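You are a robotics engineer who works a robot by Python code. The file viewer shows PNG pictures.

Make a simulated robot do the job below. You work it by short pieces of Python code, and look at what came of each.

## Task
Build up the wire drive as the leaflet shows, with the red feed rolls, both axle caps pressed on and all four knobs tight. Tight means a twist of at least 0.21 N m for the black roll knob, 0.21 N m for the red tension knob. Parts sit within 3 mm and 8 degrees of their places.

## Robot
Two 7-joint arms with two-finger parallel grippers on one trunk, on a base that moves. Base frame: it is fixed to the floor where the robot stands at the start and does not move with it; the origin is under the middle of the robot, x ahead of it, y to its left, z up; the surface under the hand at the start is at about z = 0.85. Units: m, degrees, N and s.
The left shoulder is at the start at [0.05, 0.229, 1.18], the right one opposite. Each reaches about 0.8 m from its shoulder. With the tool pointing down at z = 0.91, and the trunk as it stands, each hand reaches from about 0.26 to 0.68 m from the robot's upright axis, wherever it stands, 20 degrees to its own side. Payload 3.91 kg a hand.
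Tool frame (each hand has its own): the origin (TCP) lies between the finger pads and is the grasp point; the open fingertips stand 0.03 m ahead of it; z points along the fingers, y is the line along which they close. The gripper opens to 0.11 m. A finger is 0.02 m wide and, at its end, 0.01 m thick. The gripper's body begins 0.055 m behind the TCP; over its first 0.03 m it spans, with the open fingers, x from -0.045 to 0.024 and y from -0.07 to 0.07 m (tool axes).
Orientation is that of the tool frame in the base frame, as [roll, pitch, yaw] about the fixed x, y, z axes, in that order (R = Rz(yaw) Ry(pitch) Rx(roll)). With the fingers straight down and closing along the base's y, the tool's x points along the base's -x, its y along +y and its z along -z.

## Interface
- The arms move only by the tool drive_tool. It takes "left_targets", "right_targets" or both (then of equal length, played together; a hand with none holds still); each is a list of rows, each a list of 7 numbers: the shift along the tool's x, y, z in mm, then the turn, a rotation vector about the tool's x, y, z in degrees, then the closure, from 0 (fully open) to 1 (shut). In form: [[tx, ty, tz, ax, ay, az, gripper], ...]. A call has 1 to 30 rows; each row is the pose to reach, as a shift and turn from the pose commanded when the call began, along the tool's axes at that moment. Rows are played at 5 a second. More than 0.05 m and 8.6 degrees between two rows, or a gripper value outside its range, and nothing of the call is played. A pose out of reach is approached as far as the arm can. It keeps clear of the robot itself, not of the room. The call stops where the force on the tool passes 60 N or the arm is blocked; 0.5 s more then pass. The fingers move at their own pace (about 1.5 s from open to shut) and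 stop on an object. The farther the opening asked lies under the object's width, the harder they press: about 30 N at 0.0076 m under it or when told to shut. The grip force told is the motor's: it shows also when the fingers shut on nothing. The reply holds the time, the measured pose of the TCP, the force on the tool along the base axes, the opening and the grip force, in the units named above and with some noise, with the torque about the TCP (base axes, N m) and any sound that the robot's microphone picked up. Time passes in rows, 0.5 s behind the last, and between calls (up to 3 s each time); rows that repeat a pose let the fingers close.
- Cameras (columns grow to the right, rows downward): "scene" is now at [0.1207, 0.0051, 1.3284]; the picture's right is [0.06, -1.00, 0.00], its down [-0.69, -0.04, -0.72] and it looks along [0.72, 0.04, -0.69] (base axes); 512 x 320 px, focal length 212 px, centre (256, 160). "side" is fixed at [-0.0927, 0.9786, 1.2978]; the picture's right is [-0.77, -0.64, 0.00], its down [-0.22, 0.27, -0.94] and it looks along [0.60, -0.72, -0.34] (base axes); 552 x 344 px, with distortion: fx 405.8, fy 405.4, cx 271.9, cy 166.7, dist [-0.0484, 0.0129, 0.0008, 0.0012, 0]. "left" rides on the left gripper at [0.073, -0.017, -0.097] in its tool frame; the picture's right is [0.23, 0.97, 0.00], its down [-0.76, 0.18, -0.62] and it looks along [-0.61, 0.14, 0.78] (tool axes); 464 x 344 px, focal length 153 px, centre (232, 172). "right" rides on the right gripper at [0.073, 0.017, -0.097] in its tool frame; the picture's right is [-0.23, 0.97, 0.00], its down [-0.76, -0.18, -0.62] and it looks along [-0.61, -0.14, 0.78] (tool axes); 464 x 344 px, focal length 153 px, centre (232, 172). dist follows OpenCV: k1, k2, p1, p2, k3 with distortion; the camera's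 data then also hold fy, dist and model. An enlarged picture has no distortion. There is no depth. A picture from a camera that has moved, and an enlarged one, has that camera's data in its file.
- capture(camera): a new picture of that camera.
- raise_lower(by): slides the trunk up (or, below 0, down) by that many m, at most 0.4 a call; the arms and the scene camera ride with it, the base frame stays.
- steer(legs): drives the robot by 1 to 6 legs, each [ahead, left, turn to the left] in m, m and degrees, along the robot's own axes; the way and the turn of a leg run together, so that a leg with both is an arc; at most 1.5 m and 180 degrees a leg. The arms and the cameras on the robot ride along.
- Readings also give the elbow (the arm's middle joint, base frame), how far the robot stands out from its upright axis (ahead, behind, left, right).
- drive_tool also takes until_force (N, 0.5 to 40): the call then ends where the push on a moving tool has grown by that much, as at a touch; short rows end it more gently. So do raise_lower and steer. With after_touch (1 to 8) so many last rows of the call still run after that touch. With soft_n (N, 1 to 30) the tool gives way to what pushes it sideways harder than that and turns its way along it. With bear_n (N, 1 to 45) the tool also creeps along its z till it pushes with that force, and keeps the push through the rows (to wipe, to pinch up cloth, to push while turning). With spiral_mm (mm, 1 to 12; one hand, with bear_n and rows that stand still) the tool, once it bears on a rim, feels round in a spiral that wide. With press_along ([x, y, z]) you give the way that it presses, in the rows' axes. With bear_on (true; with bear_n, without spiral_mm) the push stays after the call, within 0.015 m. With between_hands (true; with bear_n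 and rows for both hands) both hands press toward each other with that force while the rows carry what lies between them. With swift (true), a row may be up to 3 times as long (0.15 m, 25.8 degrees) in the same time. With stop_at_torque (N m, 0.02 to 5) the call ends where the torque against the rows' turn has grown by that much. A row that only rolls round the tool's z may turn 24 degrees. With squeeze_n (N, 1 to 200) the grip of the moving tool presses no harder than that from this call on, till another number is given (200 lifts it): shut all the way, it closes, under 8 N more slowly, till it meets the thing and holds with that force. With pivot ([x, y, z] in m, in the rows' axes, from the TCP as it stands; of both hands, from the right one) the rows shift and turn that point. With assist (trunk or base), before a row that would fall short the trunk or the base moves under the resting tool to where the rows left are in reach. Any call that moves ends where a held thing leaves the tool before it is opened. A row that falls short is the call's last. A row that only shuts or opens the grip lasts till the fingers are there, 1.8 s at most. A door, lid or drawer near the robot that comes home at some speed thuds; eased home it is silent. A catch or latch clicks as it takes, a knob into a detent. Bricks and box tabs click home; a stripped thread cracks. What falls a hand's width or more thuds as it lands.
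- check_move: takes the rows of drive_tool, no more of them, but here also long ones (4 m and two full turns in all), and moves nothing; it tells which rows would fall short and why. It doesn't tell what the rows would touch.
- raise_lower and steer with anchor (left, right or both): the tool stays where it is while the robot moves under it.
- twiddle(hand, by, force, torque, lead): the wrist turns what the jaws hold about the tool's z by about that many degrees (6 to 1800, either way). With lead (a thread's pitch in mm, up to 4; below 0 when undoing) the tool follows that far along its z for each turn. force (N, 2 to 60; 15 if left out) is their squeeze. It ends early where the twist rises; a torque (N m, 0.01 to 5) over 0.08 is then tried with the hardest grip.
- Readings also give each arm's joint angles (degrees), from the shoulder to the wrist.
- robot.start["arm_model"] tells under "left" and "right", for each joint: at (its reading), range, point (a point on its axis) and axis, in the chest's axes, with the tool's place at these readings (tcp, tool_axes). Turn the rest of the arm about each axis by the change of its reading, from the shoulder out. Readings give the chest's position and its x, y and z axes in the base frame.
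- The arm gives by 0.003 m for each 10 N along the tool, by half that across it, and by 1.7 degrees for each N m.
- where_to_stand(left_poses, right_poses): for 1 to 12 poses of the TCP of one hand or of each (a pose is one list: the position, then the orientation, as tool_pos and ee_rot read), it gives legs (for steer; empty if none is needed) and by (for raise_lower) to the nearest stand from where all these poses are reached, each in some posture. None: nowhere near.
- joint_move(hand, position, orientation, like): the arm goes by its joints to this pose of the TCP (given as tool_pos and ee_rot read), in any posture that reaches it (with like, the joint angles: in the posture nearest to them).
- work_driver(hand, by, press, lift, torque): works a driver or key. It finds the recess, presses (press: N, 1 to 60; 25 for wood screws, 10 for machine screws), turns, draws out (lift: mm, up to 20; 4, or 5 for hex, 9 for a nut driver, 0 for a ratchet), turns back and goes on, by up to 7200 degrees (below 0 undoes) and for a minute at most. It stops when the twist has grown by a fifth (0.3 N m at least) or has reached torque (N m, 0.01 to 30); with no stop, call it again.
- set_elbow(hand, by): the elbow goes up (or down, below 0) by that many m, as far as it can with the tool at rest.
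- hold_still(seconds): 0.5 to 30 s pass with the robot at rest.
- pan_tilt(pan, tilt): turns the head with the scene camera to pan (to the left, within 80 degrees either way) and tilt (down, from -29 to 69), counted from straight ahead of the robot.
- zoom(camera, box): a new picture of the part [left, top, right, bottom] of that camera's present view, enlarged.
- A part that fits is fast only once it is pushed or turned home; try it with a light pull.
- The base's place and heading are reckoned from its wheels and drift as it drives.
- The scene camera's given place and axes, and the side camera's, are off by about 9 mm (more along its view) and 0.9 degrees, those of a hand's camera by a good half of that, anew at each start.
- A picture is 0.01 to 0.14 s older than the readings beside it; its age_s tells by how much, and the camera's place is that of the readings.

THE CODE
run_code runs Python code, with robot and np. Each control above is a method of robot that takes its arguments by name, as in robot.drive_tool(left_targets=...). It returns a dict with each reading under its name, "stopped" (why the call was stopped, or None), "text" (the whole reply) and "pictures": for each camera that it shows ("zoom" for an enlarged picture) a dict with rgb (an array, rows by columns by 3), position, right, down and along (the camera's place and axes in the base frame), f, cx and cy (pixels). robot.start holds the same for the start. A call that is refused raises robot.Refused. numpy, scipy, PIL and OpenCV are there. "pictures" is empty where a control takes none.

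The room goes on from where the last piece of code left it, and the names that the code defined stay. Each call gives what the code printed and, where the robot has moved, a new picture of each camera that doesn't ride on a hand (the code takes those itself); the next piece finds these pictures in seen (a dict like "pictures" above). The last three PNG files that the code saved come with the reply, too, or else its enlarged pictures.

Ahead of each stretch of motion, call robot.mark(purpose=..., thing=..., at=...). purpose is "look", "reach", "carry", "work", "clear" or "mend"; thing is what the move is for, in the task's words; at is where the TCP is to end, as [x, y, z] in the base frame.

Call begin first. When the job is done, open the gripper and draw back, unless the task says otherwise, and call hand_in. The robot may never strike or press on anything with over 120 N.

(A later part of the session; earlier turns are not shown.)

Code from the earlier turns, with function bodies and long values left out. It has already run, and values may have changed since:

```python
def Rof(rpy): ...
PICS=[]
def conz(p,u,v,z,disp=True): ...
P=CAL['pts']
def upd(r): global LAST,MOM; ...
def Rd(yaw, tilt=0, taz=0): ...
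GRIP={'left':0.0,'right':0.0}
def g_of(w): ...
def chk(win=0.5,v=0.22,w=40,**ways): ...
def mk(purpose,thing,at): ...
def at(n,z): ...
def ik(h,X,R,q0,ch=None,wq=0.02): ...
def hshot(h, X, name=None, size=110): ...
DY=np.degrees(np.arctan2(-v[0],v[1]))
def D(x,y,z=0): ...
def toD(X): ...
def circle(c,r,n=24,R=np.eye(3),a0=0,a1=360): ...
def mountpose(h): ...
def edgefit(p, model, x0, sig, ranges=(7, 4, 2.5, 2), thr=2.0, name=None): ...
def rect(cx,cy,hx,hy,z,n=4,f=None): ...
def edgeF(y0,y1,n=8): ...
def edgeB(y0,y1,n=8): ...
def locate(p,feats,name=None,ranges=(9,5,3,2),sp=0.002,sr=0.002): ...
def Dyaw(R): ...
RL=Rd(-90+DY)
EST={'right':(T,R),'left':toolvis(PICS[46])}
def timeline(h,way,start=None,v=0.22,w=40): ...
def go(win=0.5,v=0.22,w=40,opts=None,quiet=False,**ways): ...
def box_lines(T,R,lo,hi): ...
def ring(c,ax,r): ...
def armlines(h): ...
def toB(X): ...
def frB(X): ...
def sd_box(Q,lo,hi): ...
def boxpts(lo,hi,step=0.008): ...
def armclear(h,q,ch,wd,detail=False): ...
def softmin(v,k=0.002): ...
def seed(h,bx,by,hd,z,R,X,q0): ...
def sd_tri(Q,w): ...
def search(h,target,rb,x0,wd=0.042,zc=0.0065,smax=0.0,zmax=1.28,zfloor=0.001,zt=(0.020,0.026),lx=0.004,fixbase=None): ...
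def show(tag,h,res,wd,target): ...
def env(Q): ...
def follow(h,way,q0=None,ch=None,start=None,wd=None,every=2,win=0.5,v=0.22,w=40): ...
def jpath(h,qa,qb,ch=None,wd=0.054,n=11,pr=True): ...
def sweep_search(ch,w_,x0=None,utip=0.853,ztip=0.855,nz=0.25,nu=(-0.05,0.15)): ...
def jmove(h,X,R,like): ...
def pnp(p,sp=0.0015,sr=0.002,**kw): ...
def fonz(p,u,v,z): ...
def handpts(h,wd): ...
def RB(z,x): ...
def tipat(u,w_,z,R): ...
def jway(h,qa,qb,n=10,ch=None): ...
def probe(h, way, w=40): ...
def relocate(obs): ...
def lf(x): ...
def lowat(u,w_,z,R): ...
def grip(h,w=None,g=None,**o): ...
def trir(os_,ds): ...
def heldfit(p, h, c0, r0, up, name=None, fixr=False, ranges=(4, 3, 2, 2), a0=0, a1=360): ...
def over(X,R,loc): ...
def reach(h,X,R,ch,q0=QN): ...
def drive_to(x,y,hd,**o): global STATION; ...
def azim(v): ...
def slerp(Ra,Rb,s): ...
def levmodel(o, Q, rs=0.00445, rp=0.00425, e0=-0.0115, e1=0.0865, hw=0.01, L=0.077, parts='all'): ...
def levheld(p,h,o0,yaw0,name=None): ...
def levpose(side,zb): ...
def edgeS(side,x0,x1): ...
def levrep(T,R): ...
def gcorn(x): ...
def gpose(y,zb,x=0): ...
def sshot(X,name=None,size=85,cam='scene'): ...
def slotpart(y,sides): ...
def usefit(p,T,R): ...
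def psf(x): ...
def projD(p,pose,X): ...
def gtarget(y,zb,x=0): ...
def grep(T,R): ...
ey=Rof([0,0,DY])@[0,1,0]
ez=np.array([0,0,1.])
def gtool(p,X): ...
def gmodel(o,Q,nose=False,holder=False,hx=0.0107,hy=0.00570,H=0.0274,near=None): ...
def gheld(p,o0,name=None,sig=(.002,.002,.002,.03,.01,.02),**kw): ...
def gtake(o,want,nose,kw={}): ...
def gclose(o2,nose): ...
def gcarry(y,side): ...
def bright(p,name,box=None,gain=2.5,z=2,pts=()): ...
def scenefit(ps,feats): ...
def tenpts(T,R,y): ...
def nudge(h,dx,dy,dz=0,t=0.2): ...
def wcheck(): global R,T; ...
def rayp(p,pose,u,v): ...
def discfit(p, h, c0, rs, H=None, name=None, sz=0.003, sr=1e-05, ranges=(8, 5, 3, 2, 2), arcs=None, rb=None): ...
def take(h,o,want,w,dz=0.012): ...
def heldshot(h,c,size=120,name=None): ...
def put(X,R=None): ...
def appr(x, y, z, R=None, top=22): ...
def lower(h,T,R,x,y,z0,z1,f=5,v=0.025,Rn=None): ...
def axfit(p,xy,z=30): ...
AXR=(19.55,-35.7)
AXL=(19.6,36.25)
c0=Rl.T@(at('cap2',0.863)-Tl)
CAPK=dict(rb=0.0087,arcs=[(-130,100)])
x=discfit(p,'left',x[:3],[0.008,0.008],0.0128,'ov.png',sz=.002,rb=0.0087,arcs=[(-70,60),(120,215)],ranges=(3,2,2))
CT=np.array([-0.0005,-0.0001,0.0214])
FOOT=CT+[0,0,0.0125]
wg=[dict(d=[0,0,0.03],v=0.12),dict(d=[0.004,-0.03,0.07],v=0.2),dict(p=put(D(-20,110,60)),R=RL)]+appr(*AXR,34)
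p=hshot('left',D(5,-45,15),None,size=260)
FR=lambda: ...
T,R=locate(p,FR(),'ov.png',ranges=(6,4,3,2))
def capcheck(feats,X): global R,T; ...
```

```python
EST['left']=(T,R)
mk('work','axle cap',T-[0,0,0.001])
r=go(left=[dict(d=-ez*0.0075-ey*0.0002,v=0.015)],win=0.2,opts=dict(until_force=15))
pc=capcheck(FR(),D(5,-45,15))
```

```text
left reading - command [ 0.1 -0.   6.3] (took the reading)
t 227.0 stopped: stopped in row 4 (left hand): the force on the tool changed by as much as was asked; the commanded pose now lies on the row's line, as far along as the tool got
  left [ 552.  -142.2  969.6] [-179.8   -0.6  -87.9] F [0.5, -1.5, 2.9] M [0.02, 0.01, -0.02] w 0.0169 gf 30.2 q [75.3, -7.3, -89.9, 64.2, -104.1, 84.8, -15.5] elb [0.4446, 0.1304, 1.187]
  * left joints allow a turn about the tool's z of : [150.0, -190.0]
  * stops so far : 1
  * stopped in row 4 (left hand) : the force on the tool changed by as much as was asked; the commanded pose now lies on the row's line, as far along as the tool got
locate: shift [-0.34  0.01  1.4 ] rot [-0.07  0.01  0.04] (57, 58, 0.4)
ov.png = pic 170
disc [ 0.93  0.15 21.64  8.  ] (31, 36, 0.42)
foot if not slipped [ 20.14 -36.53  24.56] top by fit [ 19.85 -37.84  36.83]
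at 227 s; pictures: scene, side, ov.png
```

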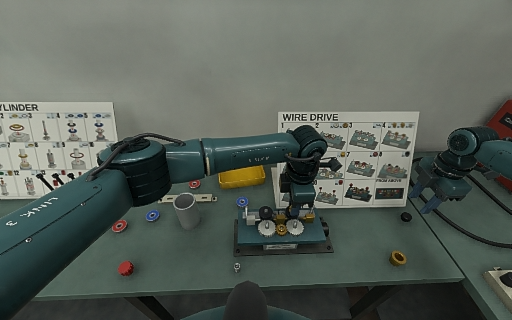

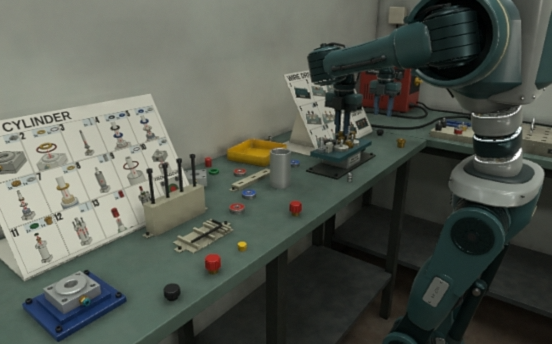

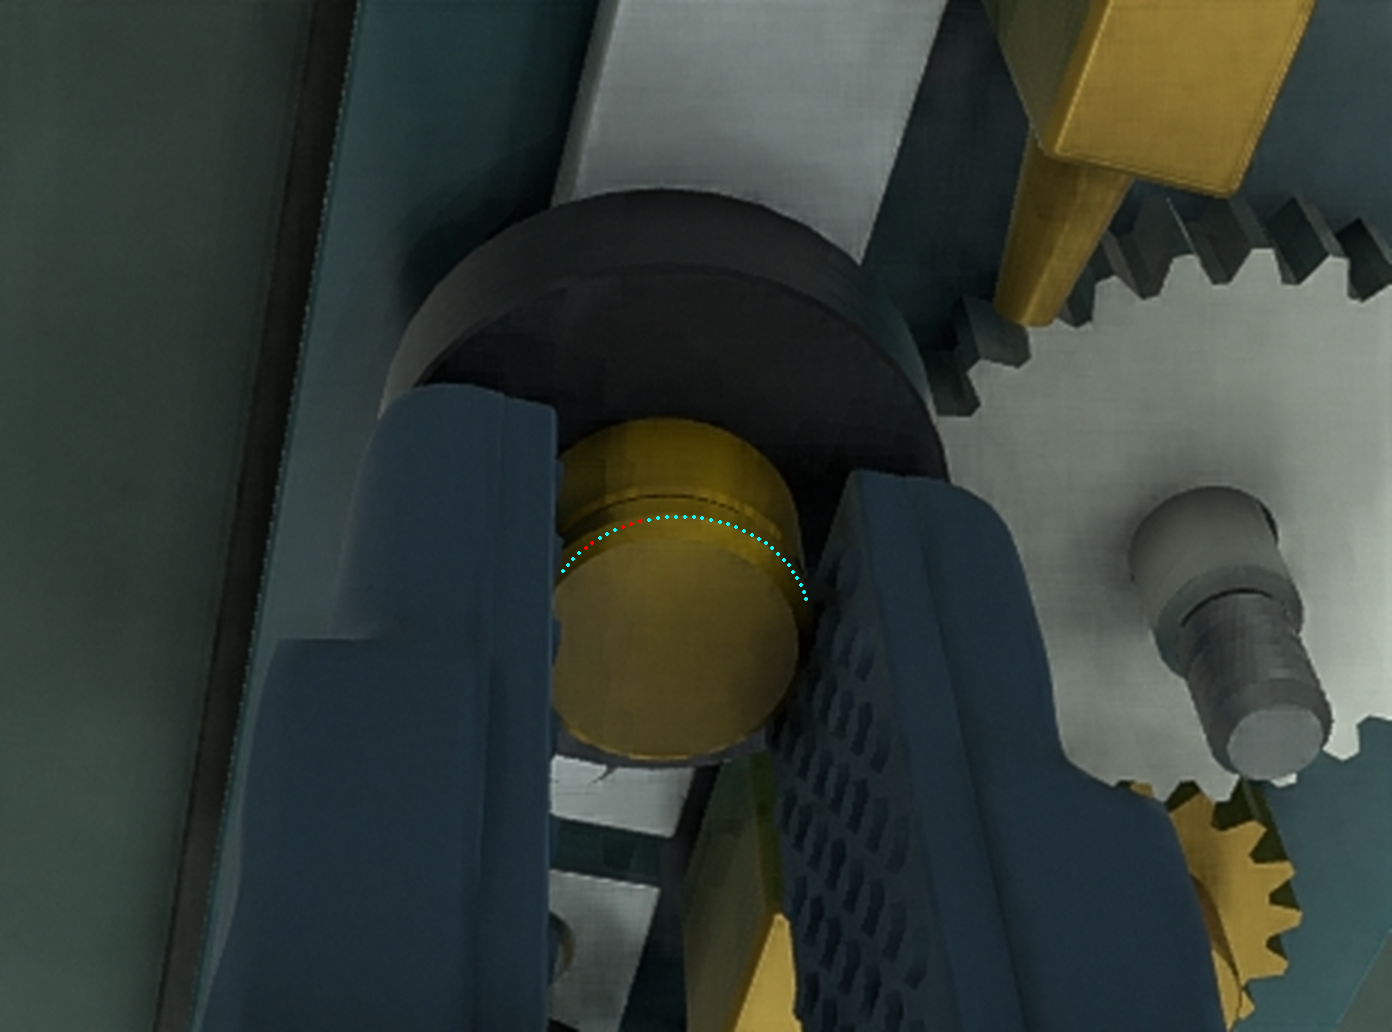

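```python
EST['left']=(T,R)
G=at('cap1',0.885)
wl=[dict(d=[0,0,0.012],v=0.08),dict(d=[-0.002,0.006,0.025],v=0.17,R=RL),dict(p=D(-20,100,92),w=0.03,v=0.24),dict(p=G+[0.008,-0.06,0.08],v=0.24),dict(p=G+[0,0,0.048],v=0.18),dict(p=G+[0,0,0.02],v=0.1)]
q,st=follow('left',wl,every=3)
c=chk(left=wl); assert 'every row' in c['text']
mk('clear','axle cap',T+[0,0,0.037]); grip('left',0.026)
mk('reach','axle cap',G); r=go(left=wl)
p=hshot('left',P['cap1'],None,size=90)
x=discfit(p,'left',gtool(p,at('cap1',0.863)),[0.008],0.0133,'ov.png',sz=.002,ranges=(9,5,3,2,2),**CAPK)
ps=sshot(D(10,0,20),'s_g.png',80)
```

```text
3 [ 540. -141. 1003.] [  79.   -2.  -89.   73. -101.   88.  -12.] err 0.0 elb [ 458.  148. 1208.] restH 13.6 zmin 0.9732
6 [ 504.   -8. 1002.] [  79.   24.  -91.  104. -101.   87.   -7.] err 0.0 elb [ 447.  287. 1210.] restH 19.2 zmin 0.9725
9 [482. 134. 989.] [  79.   51.  -95.  119. -102.   82.  -17.] err 0.0 elb [ 375.  411. 1225.] restH 43.0 zmin 0.9593
12 [460. 276. 976.] [  78.   76.  -98.  122. -103.   76.  -40.] err 0.0 elb [ 260.  486. 1245.] restH 125.0 zmin 0.9458
15 [442. 407. 954.] [ 72.  92. -95. 112. -99.  68. -66.] err 0.0 elb [ 181.  503. 1261.] restH 203.4 zmin 0.9244
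18 [438. 449. 907.] [ 66.  90. -98. 102. -97.  59. -73.] err 0.0 elb [ 188.  503. 1256.] restH 219.1 zmin 0.8773
19 [438. 449. 905.] [ 66.  90. -98. 102. -97.  58. -73.] err 0.0 elb [ 189.  502. 1255.] restH 218.4 zmin 0.875
19 rows: every row is in reach
left width 0.0259 force 0.1 F [0.6, -0.1, 0.6] t 227.5 None
left reading - command [1.  1.1 3.9] 
t 231.6 stopped: None
  left [420.2 467.3 908.9] [179.8   0.2 -87.8] F [0.1, -0.1, -0.8] M [0.01, -0.02, -0.02] w 0.0301 gf 0.0 q [60.5, 90.1, -92.1, 101.8, -97.4, 59.4, -73.6] elb [0.1714, 0.5039, 1.2561]
  * left joints allow a turn about the tool's z of : [100.0, -240.0]
  * stops so far : 1
ov.png = pic 171
disc [ 1.79  0.19 46.19  8.   13.3 ] (47, 50, 0.12)
s_g.png = pic 172 scene f 1355.7
at 232 s; pictures: scene, side, ov.png, s_g.png
```

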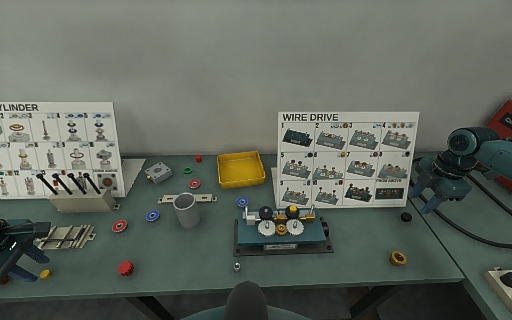

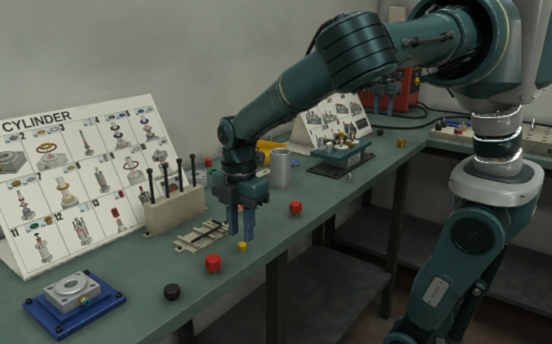

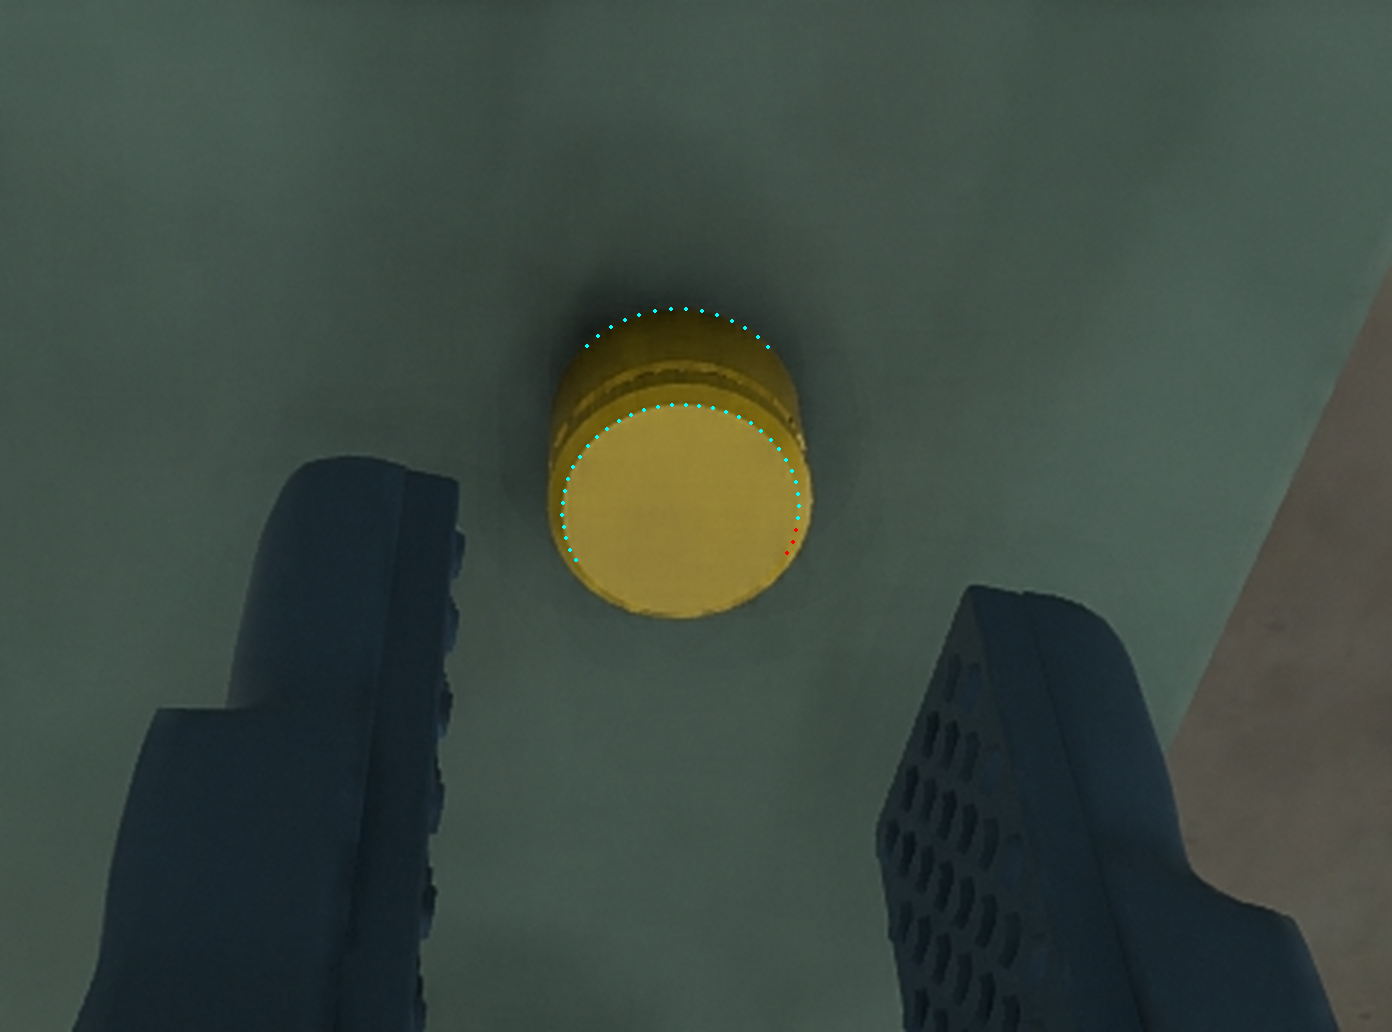

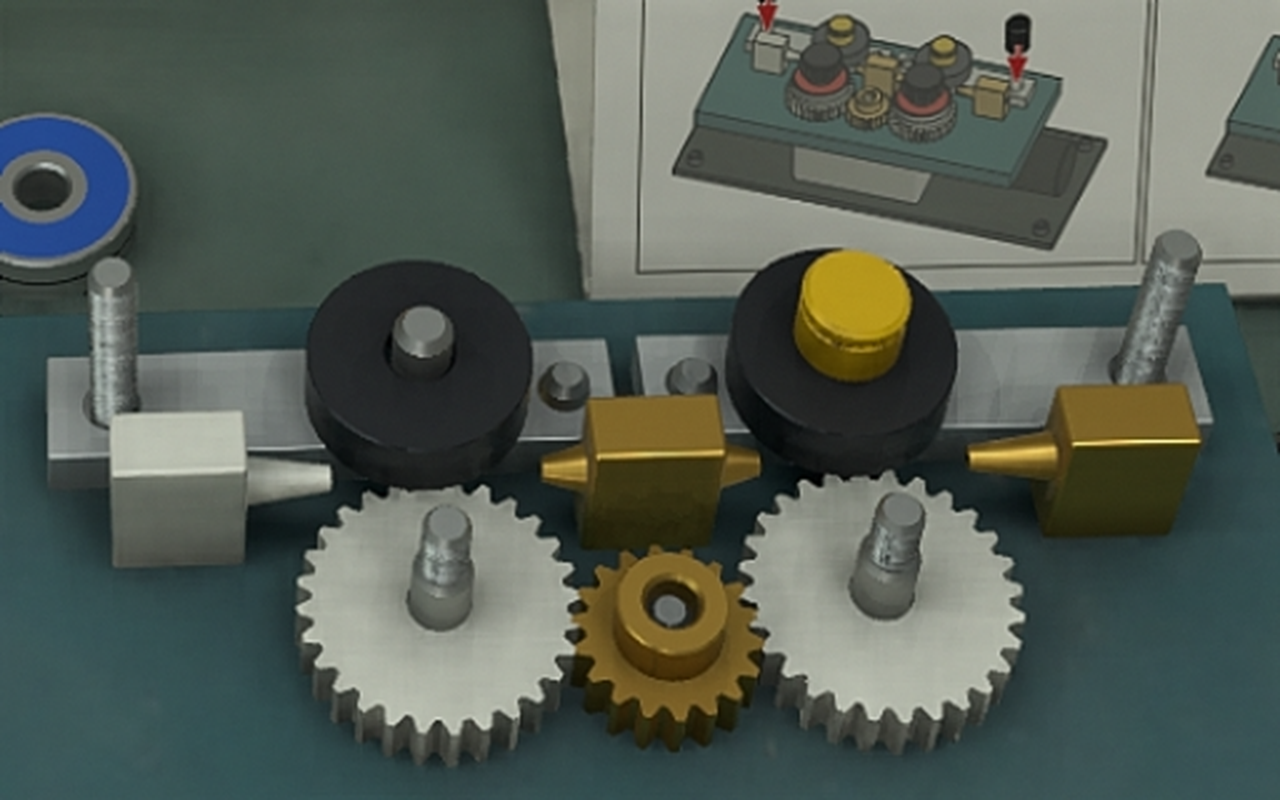

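```python
ps=PICS[172];pp=scenefit(ps,['shL','shR','pin','pvL','studR','studL'])
def zfit(ps,pp,xy,z0,r,a0=0,a1=360,name=None,sxy=0.5):
    x,inf=edgefit(ps,lambda x:(*circle(D(*x),r/1000,24,Rof([0,0,DY]),a0,a1),pp),[*xy,z0],[sxy,2,3],ranges=(5,3,2,2),name=name);return x.round(2),inf
print('roll top',zfit(ps,pp,(20,-36),22,18.7,-60,-30,sxy=.01),'cap top',zfit(ps,pp,(20,-36),35,8.3,-80,80,sxy=.01),'cap foot',zfit(ps,pp,(20,-36),23,8.8,120,240,sxy=.01),'axle L',zfit(ps,pp,AXL,30,3.5,sxy=.01))
Tl,Rl=EST['left'];EST['left']=(Tl+[0,0,0.003],Rl)
r=take('left',x[:3],np.array([0,0.0002,0.0218]),0.027,dz=0.01)
p=heldshot('left',[0,0,0.024],90)
x=discfit(p,'left',[0,0,0.0218],[0.008],0.0133,'ov.png',sz=.001,rb=0.0087,arcs=[(-70,70)],ranges=(7,4,2,2))
assert abs(r['left_grip_width']-0.017)<0.001
```

```text
scene fit (96, 96, 0.17)
roll top (array([ 20.  , -35.28,  21.91]), (24, 24, 0.21)) cap top (array([ 20.  , -35.37,  35.43]), (24, 24, 0.43)) cap foot (array([ 20.  , -35.84,  22.38]), (24, 24, 0.13)) axle L (array([19.6 , 36.33, 29.96]), (24, 24, 0.14))
left width 0.0172 force 29.9 F [0.3, 0.8, 0.3] t 233.5 None
ov.png = pic 173
disc [ 0.09  0.19 21.38  8.   13.3 ] (50, 50, 0.11)
at 234 s; pictures: scene, side, ov.png
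```

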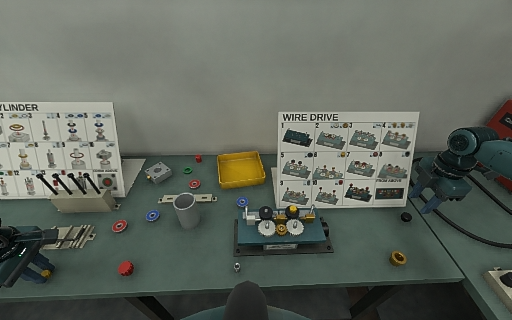

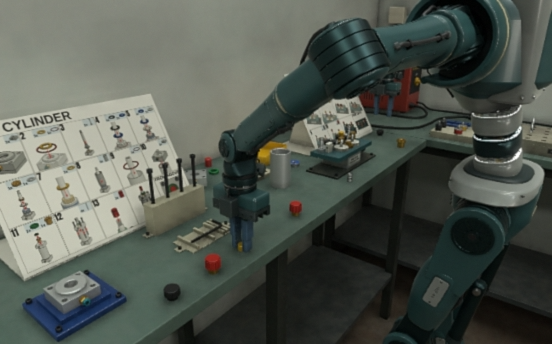

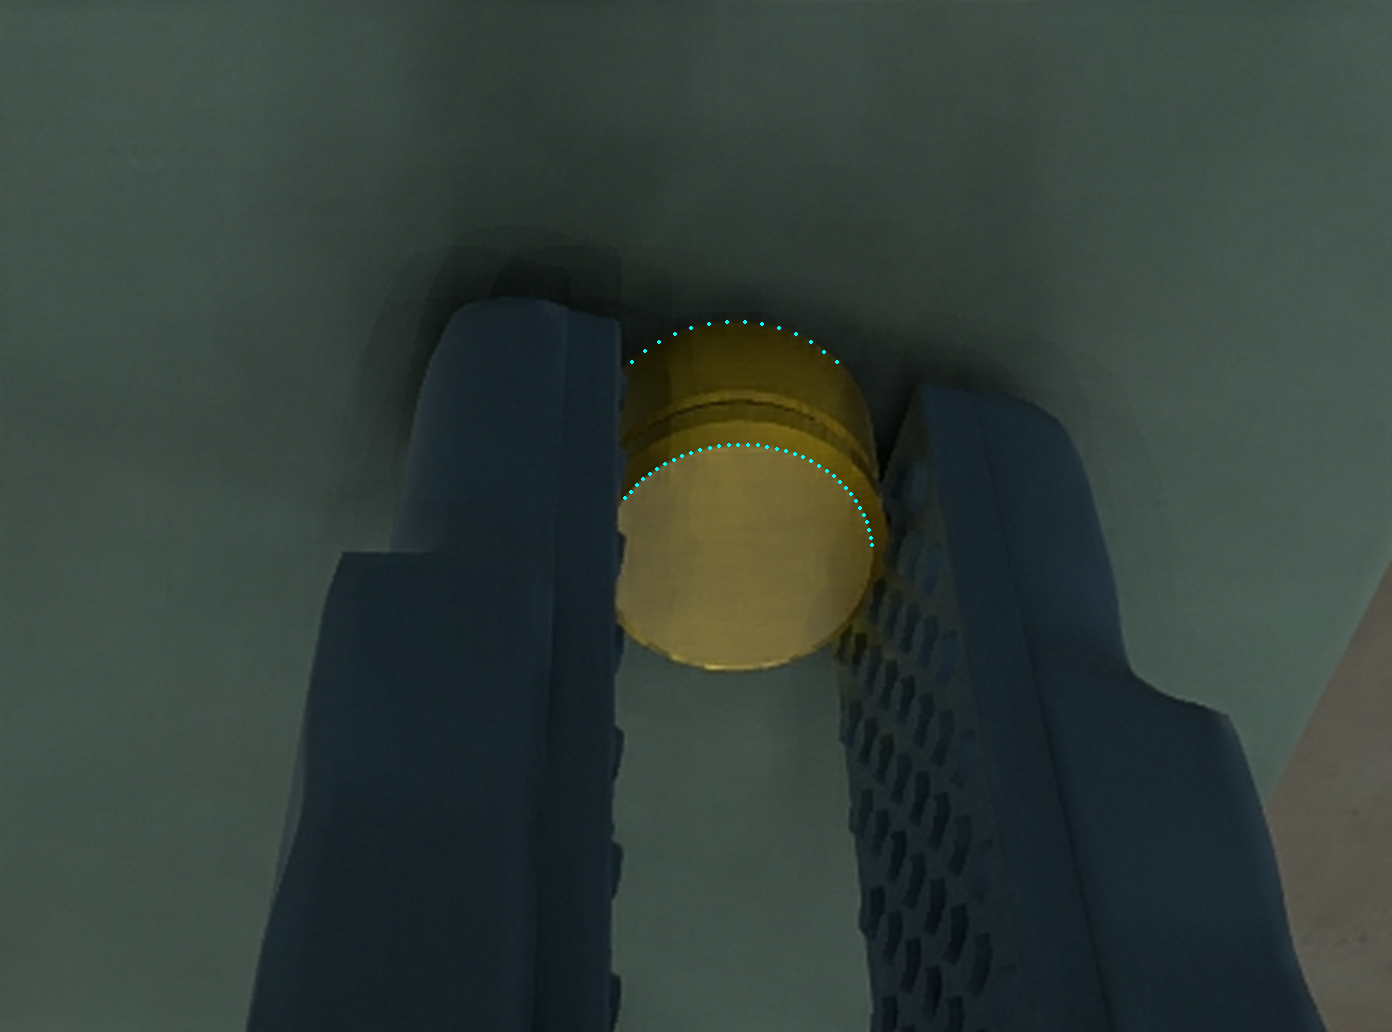

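```python
CT=x[:3].copy();FOOT=CT+[0,0,0.013]
wg=[dict(d=[0,0,0.025],v=0.12),dict(d=[0.008,-0.06,0.05],v=0.22),dict(p=put(D(-25,125,58)),R=RL,v=0.24)]+appr(*AXL,35.5)
q,st=follow('left',wg,every=3,wd=0.018)
mk('carry','axle cap',put(D(*AXL,22)))
r=go(left=wg)
FL=lambda:['pvR','pin','shR',edgeF(-35,40),edgeB(-10,20)]
p=hshot('left',D(5,5,15),None,size=280)
T,R=locate(p,FL()+['shL'],'ov.png',ranges=(7,4,3,2));print('foot',toD(T+R@FOOT).round(2))
```

```text
3 [440. 423. 929.] [ 60.  91. -89. 108. -99.  63. -68.] err 0.0 elb [ 186.  503. 1258.] restH 203.2 zmin 0.8985
6 [457. 296. 969.] [  76.   79.  -97.  121. -103.   74.  -44.] err 0.0 elb [ 244.  491. 1246.] restH 135.4 zmin 0.9394
9 [478. 155. 986.] [  84.   54. -102.  121. -101.   78.  -19.] err 0.0 elb [ 363.  425. 1243.] restH 52.4 zmin 0.9563
12 [ 500.   15. 1002.] [  89.   27. -102.  107.  -95.   78.   -7.] err 0.0 elb [ 447.  304. 1257.] restH 39.0 zmin 0.9725
15 [542. -83. 997.] [  89.    7. -103.   84.  -89.   76.  -11.] err 0.0 elb [ 467.  200. 1257.] restH 7.5 zmin 0.9671
18 [545. -89. 982.] [  88.    6. -105.   81.  -90.   75.  -12.] err 0.0 elb [ 467.  190. 1250.] restH -7.1 zmin 0.9525
left reading - command [ 1.1  0.7 -1.7] 
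t 237.4 stopped: None
  left [549.4 -66.7 980.8] [180.    0.2 -87.9] F [0.9, -0.1, 0.2] M [-0.02, -0.01, 0.01] w 0.0172 gf 29.9 q [75.9, 6.9, -89.1, 80.3, -103.6, 87.2, -13.8] elb [0.4492, 0.2091, 1.1956]
  * left joints allow a turn about the tool's z of : [160.0, -190.0]
  * stops so far : 1
ov.png = pic 174
locate: shift [ 0.07 -0.86  0.8 ] rot [-0.02 -0.   -0.01] (79, 80, 0.22)
foot [19.76 39.42 34.33]
at 237 s; pictures: scene, side, ov.png
```

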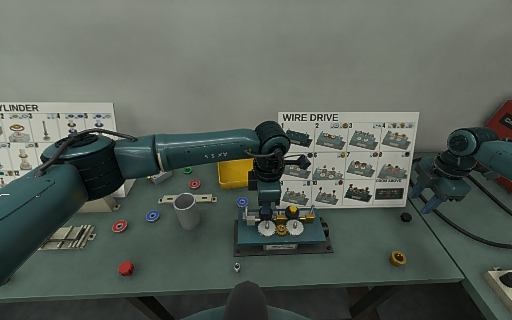

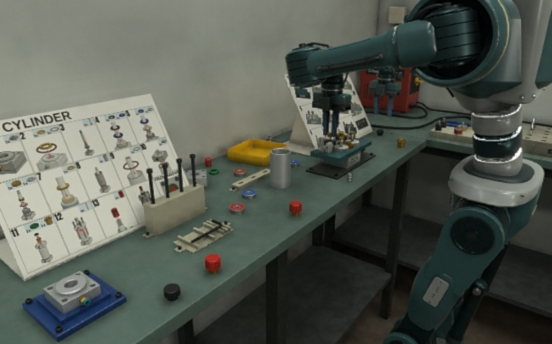

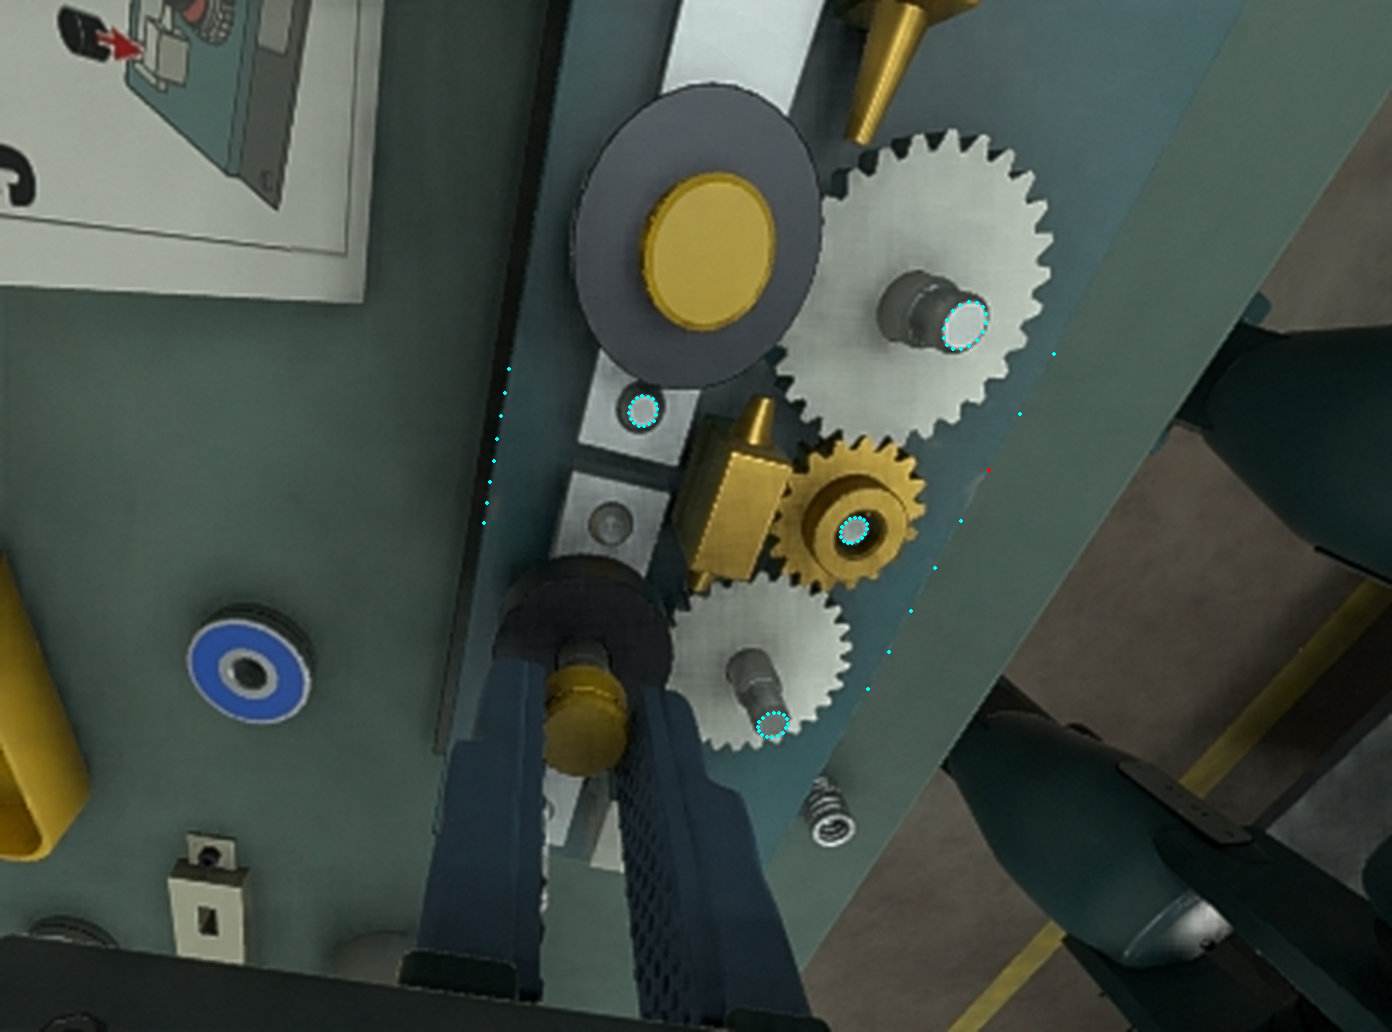

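```python
EST['left']=(T,R)
mk('work','axle cap',put(D(*AXL,22.4)))
r=go(win=0.2,opts=dict(until_force=15),left=[dict(p=put(D(19.8,36.35,32.5),R),t=0.35),dict(p=put(D(19.8,36.35,16),R),v=0.015)])
p=hshot('left',D(5,5,15),None,size=280)
T,R=locate(p,FL(),None,ranges=(7,4,3,2));print('foot',toD(T+R@FOOT).round(2))
pc=heldshot('left',[0.005,0,0.028],90,'l_cap.png')
```

```text
left reading - command [-0.5 -0.3  5.5] 
t 239.4 stopped: None
  left [548.9 -69.3 968.5] [-179.9    0.3  -87.8] F [1.6, 2.7, 13.0] M [0.09, 0.03, 0.01] w 0.0172 gf 30.1 q [74.8, 6.2, -90.0, 79.1, -104.7, 85.8, -13.9] elb [0.4493, 0.2027, 1.1861]
  * left joints allow a turn about the tool's z of : [160.0, -210.0]
  * heard : snap
  * stops so far : 1
locate: shift [0.02 0.97 0.71] rot [-0.    0.01  0.  ] (63, 64, 0.16)
foot [18.99 36.8  21.49]
l_cap.png = pic 176 left f 789.1
at 239 s; pictures: scene, side, l_cap.png
```

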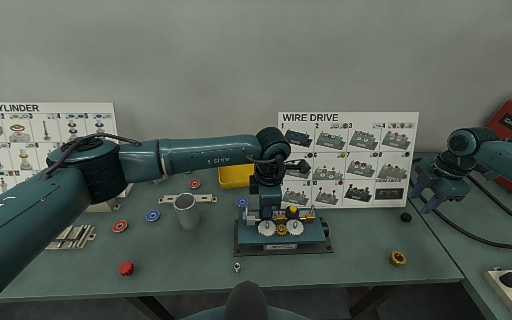

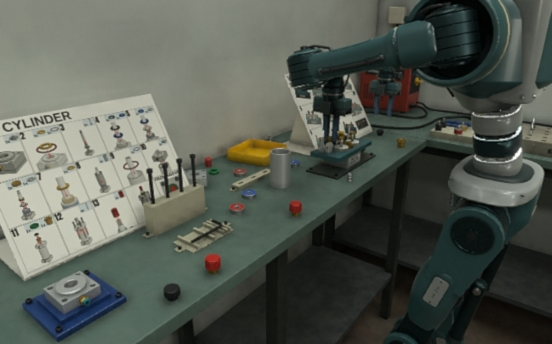

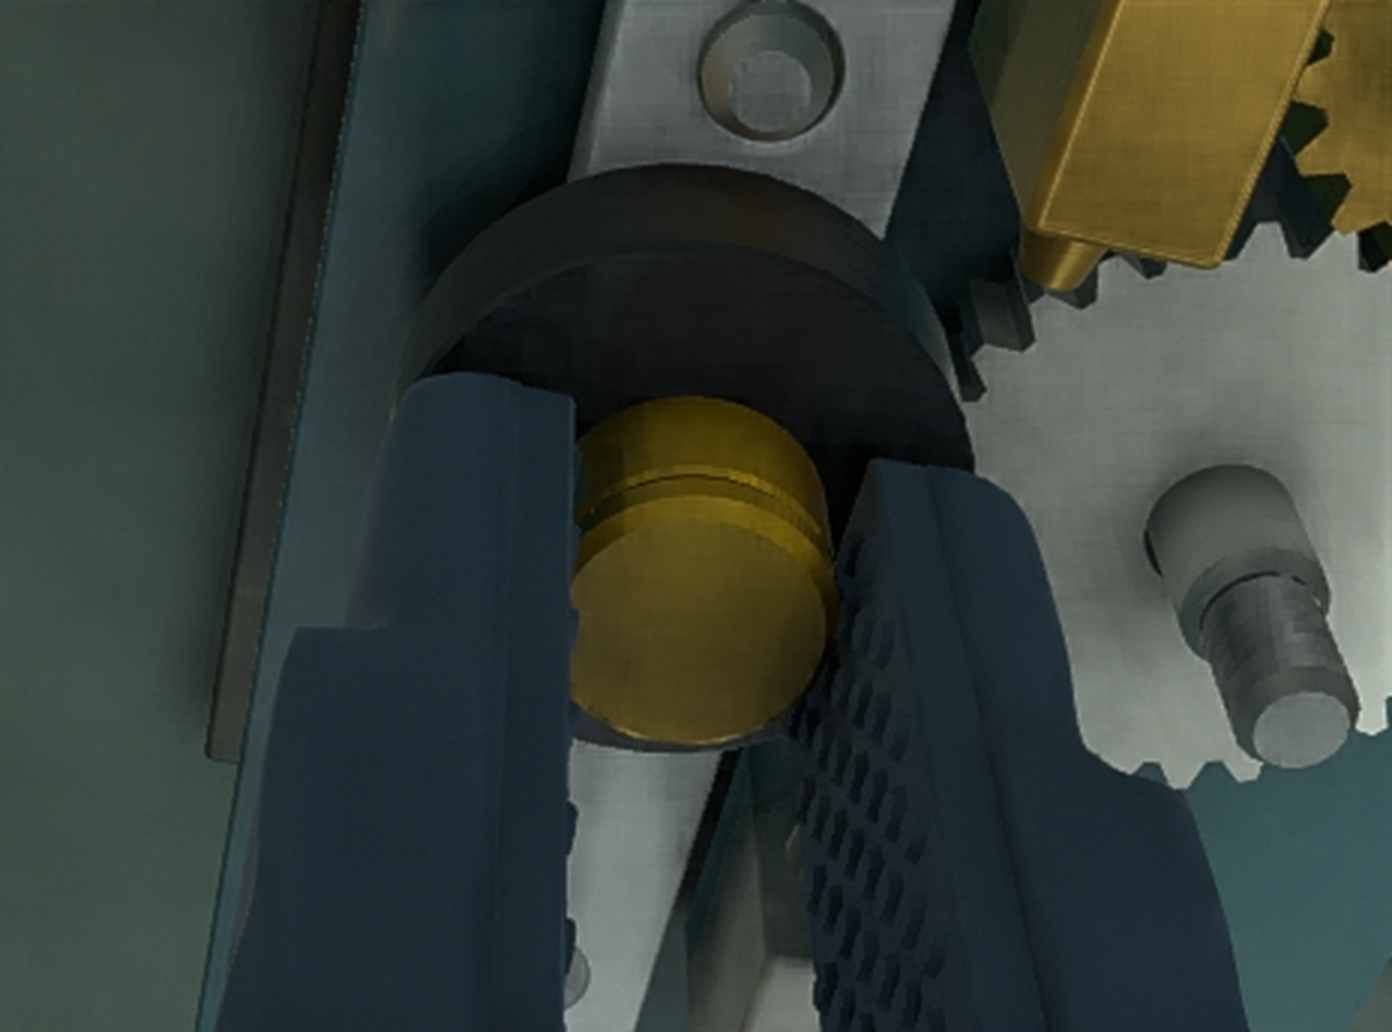

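```python
EST['left']=(T-[0,0,0.0053],R)
print('green ring',conz(PICS[93],932,449,0.856),'red2',P['red2'],'red1',P['red1'],'end cap',conz(PICS[93],785,430,0.88))
Rr2=Rd(-55);G=at('red2',0.8875)
wl=[dict(d=[0,0,0.014],v=0.08),dict(d=[0.003,0.002,0.025],v=0.17),dict(p=[0.62,0.02,1.01],R=slerp(R,Rr2,0.5),w=0.05),dict(p=G+[-0.012,-0.025,0.09],R=Rr2),dict(p=G+[0,0,0.05],v=0.18),dict(p=G+[0,0,0.018],v=0.1)]
q,st=follow('left',wl,every=2)
c=chk(left=wl+[dict(p=G)])
R0_=Rd(DY)
for n,X in [('shR',D(-20,-36,50)),('shL',D(-20,36,50))]: print(n,ik('left',X,R0_,np.array([75,0,-90,75,-104,85,-100.]))[0].round(0))
```

```text
green ring [0.7841 0.2098 0.856 ] red2 [0.7125 0.1686 0.8629] red1 [0.5483 0.3489 0.8628] end cap [0.7764 0.2989 0.88  ]
2 [546. -90. 978.] [  75.    7.  -89.   80. -104.   87.  -14.] err 0.0 elb [ 456.  195. 1189.] restH -11.3 zmin 0.9483
4 [ 581.  -51. 1006.] [  77.   12.  -85.   79. -103.   90.  -13.] err 0.0 elb [ 458.  223. 1202.] restH 17.2 zmin 0.9756
6 [ 635.   17. 1004.] [  77.   18.  -84.   72. -102.   89.  -14.] err 0.0 elb [ 453.  255. 1204.] restH 57.6 zmin 0.9736
8 [685.  87. 985.] [  76.   21.  -83.   60. -102.   86.  -20.] err 0.0 elb [ 449.  271. 1200.] restH 49.1 zmin 0.9549
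10 [715. 134. 944.] [  74.   19.  -83.   45. -102.   81.  -28.] err 0.0 elb [ 448.  260. 1186.] restH 64.5 zmin 0.9141
12 [719. 140. 908.] [  71.   16.  -84.   37. -102.   77.  -32.] err 0.0 elb [ 447.  244. 1172.] restH 55.9 zmin 0.8783
14 [719. 140. 906.] [  71.   15.  -84.   37. -102.   76.  -33.] err 0.0 elb [ 447.  243. 1171.] restH 55.3 zmin 0.8755
14 rows: every row is in reach
shR [  48.  -12.  -58.   73. -144.  108.   67.]
shL [  42.   -3.  -53.   88. -146.  114.   63.]
at 239 s; pictures: scene, side
```

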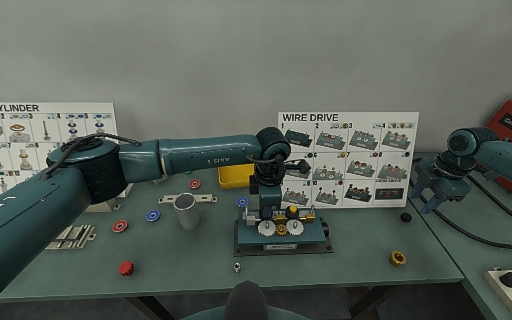

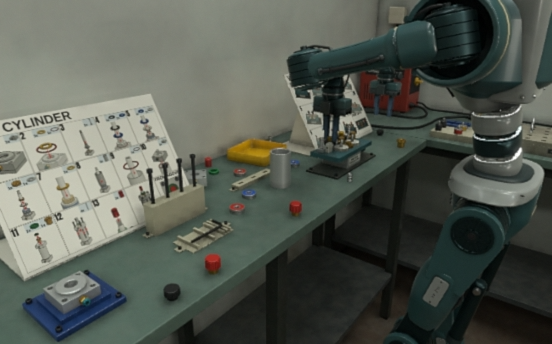

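```python
Rr2=Rd(-35)
mk('clear','axle cap',T+[0,0,0.035])
r=upd(robot.drive_tool(left_targets=[[0,0,-5.3,0,0,0,1],[0,0,-5.3,0,0,0,g_of(0.026)]]));GRIP['left']=g_of(0.026);EST['left']=(T,R);print(r['left_grip_width'],r['left_wrist_force'])
wl=[dict(d=[0,0,0.012],v=0.08),dict(d=[0.003,0.002,0.025],v=0.17),dict(p=[0.62,0.02,1.01],R=slerp(R,Rr2,0.45),w=0.05),dict(p=G+[-0.012,-0.025,0.09],R=Rr2),dict(p=G+[0,0,0.05],v=0.18),dict(p=G+[0,0,0.018],v=0.1)]
mk('reach','red feed roll',G); r=go(left=wl)
p=hshot('left',P['red2'],None,size=120)
x=discfit(p,'left',gtool(p,at('red2',0.863)),[0.0158,0.0085],None,'ov.png',sz=1e-5,sr=.002,ranges=(9,5,3,2,2))
Tl,Rl=EST['left'];print(Rl.T@(at('red2',0.863)-Tl))
ps=sshot(D(10,0,20),'s_g.png',80)
```

```text
0.026 [-0.3, -0.1, 0.2]
left reading - command [ 0.6 -1.6 -2.4] 
t 243.1 stopped: None
  left [713.1 167.  903.1] [179.8   0.1 -35. ] F [1.1, -0.8, -0.9] M [-0.01, 0.0, 0.0] w 0.0503 gf 0.0 q [71.2, 14.9, -84.1, 35.9, -101.4, 76.1, -13.0] elb [0.4362, 0.2512, 1.1712]
  * left joints allow a turn about the tool's z of : [160.0, -180.0]
  * stops so far : 1
ov.png = pic 177
disc [ 0.44 -1.09 39.84 17.13  8.88] (72, 72, 0.06)
[-0.      0.      0.0425]
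s_g.png = pic 178 scene f 1355.7
at 243 s; pictures: scene, side, ov.png, s_g.png
```

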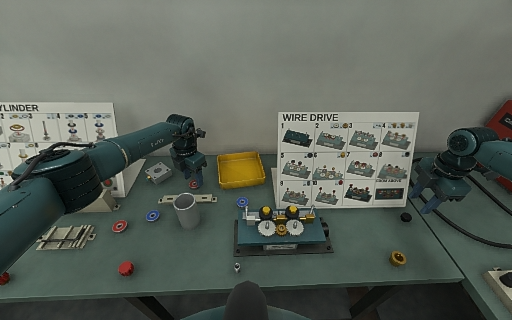

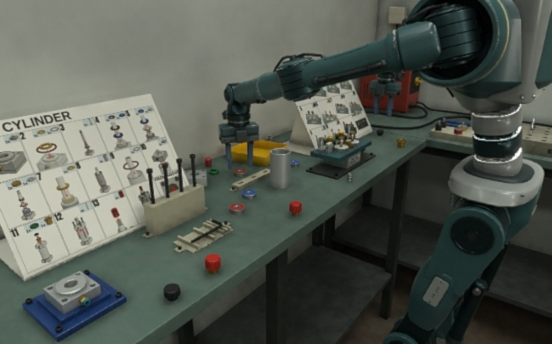

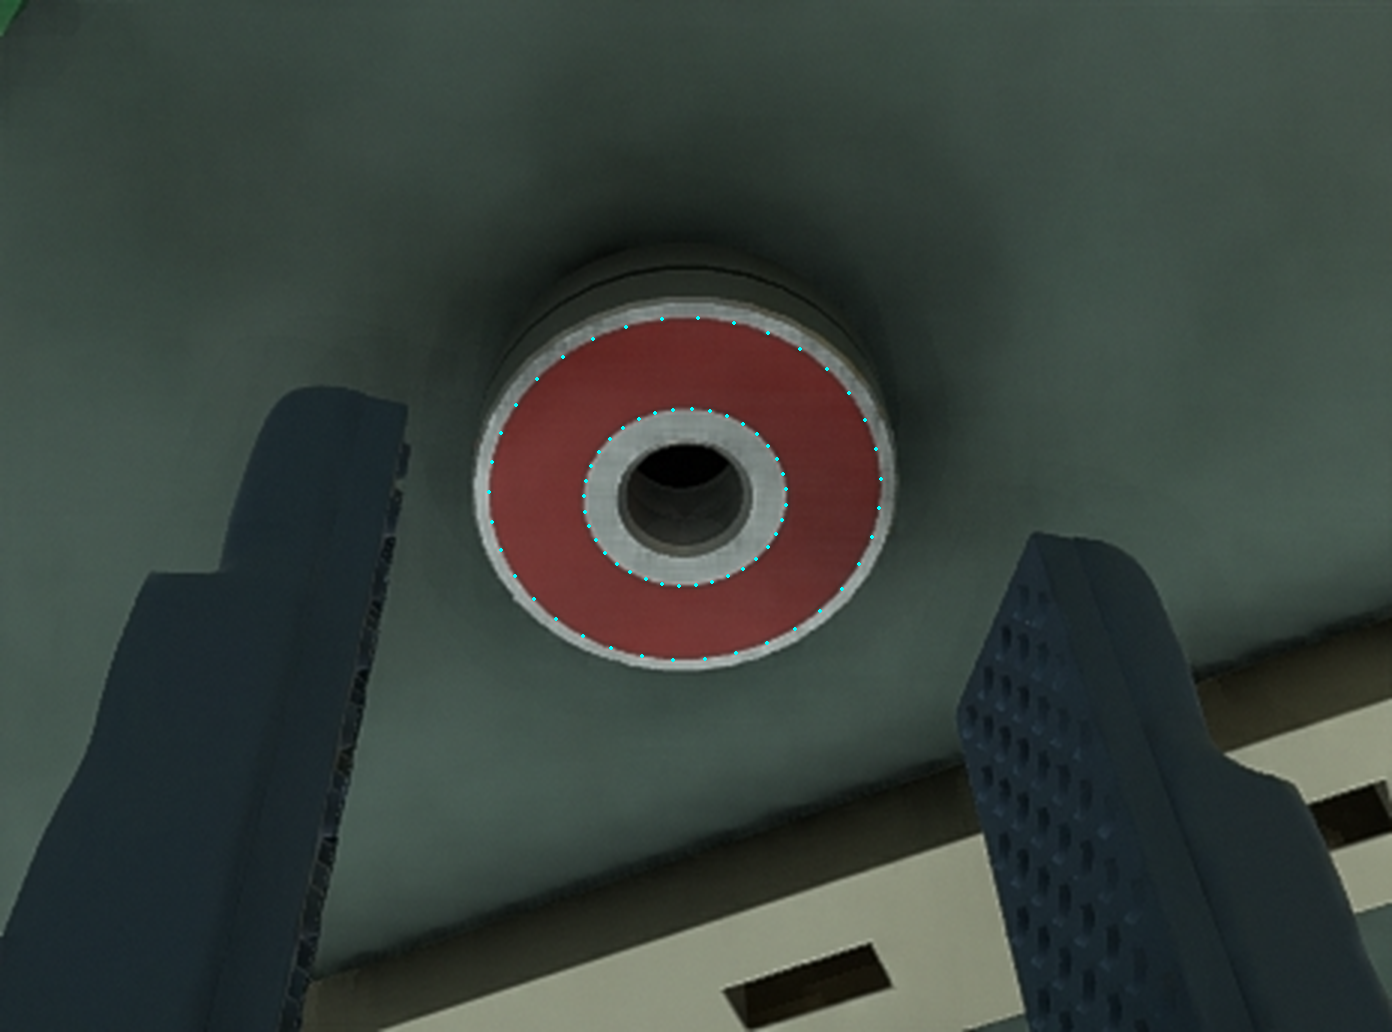

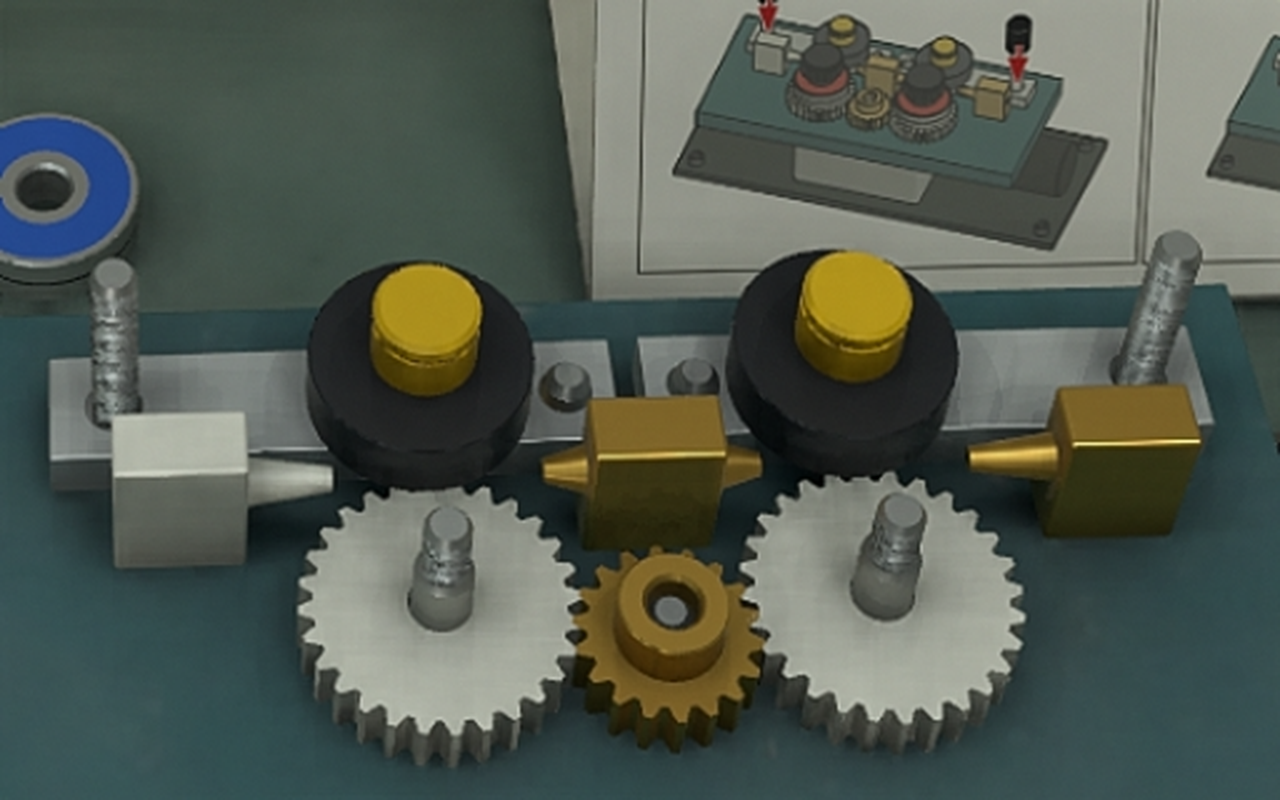

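```python
x2=discfit(PICS[177],'left',x[:3],[0.0185,0.00596],None,'ov.png',sz=.003,ranges=(2,2,2))
x3=discfit(PICS[177],'left',x2[:3],[0.01713,0.0089],None,None,sz=1e-5,sr=.002,ranges=(3,2,2))
ps=PICS[178];pp=scenefit(ps,['shL','shR','pin','pvL','studR','studL'])
print('cap L top',zfit(ps,pp,(19.7,36),35,8.3,-80,80,sxy=.01),'foot',zfit(ps,pp,(19.7,36),23,8.8,120,240,sxy=.01),'hub top',zfit(ps,pp,(-26,0),18.5,5.03,sxy=.01))
```

```text
ov.png = pic 177
disc [ 0.08 -1.   40.51 18.5   5.96] (72, 72, 0.14)
disc [ 0.06 -0.99 40.51 17.21  8.92] (72, 72, 0.06)
scene fit (93, 96, 0.18)
cap L top (array([19.7 , 36.4 , 35.32]), (24, 24, 0.36)) foot (array([19.7 , 36.25, 22.42]), (24, 24, 0.11)) hub top (array([-26.  ,  -0.16,  18.49]), (21, 24, 0.16))
at 243 s; pictures: ov.png
```

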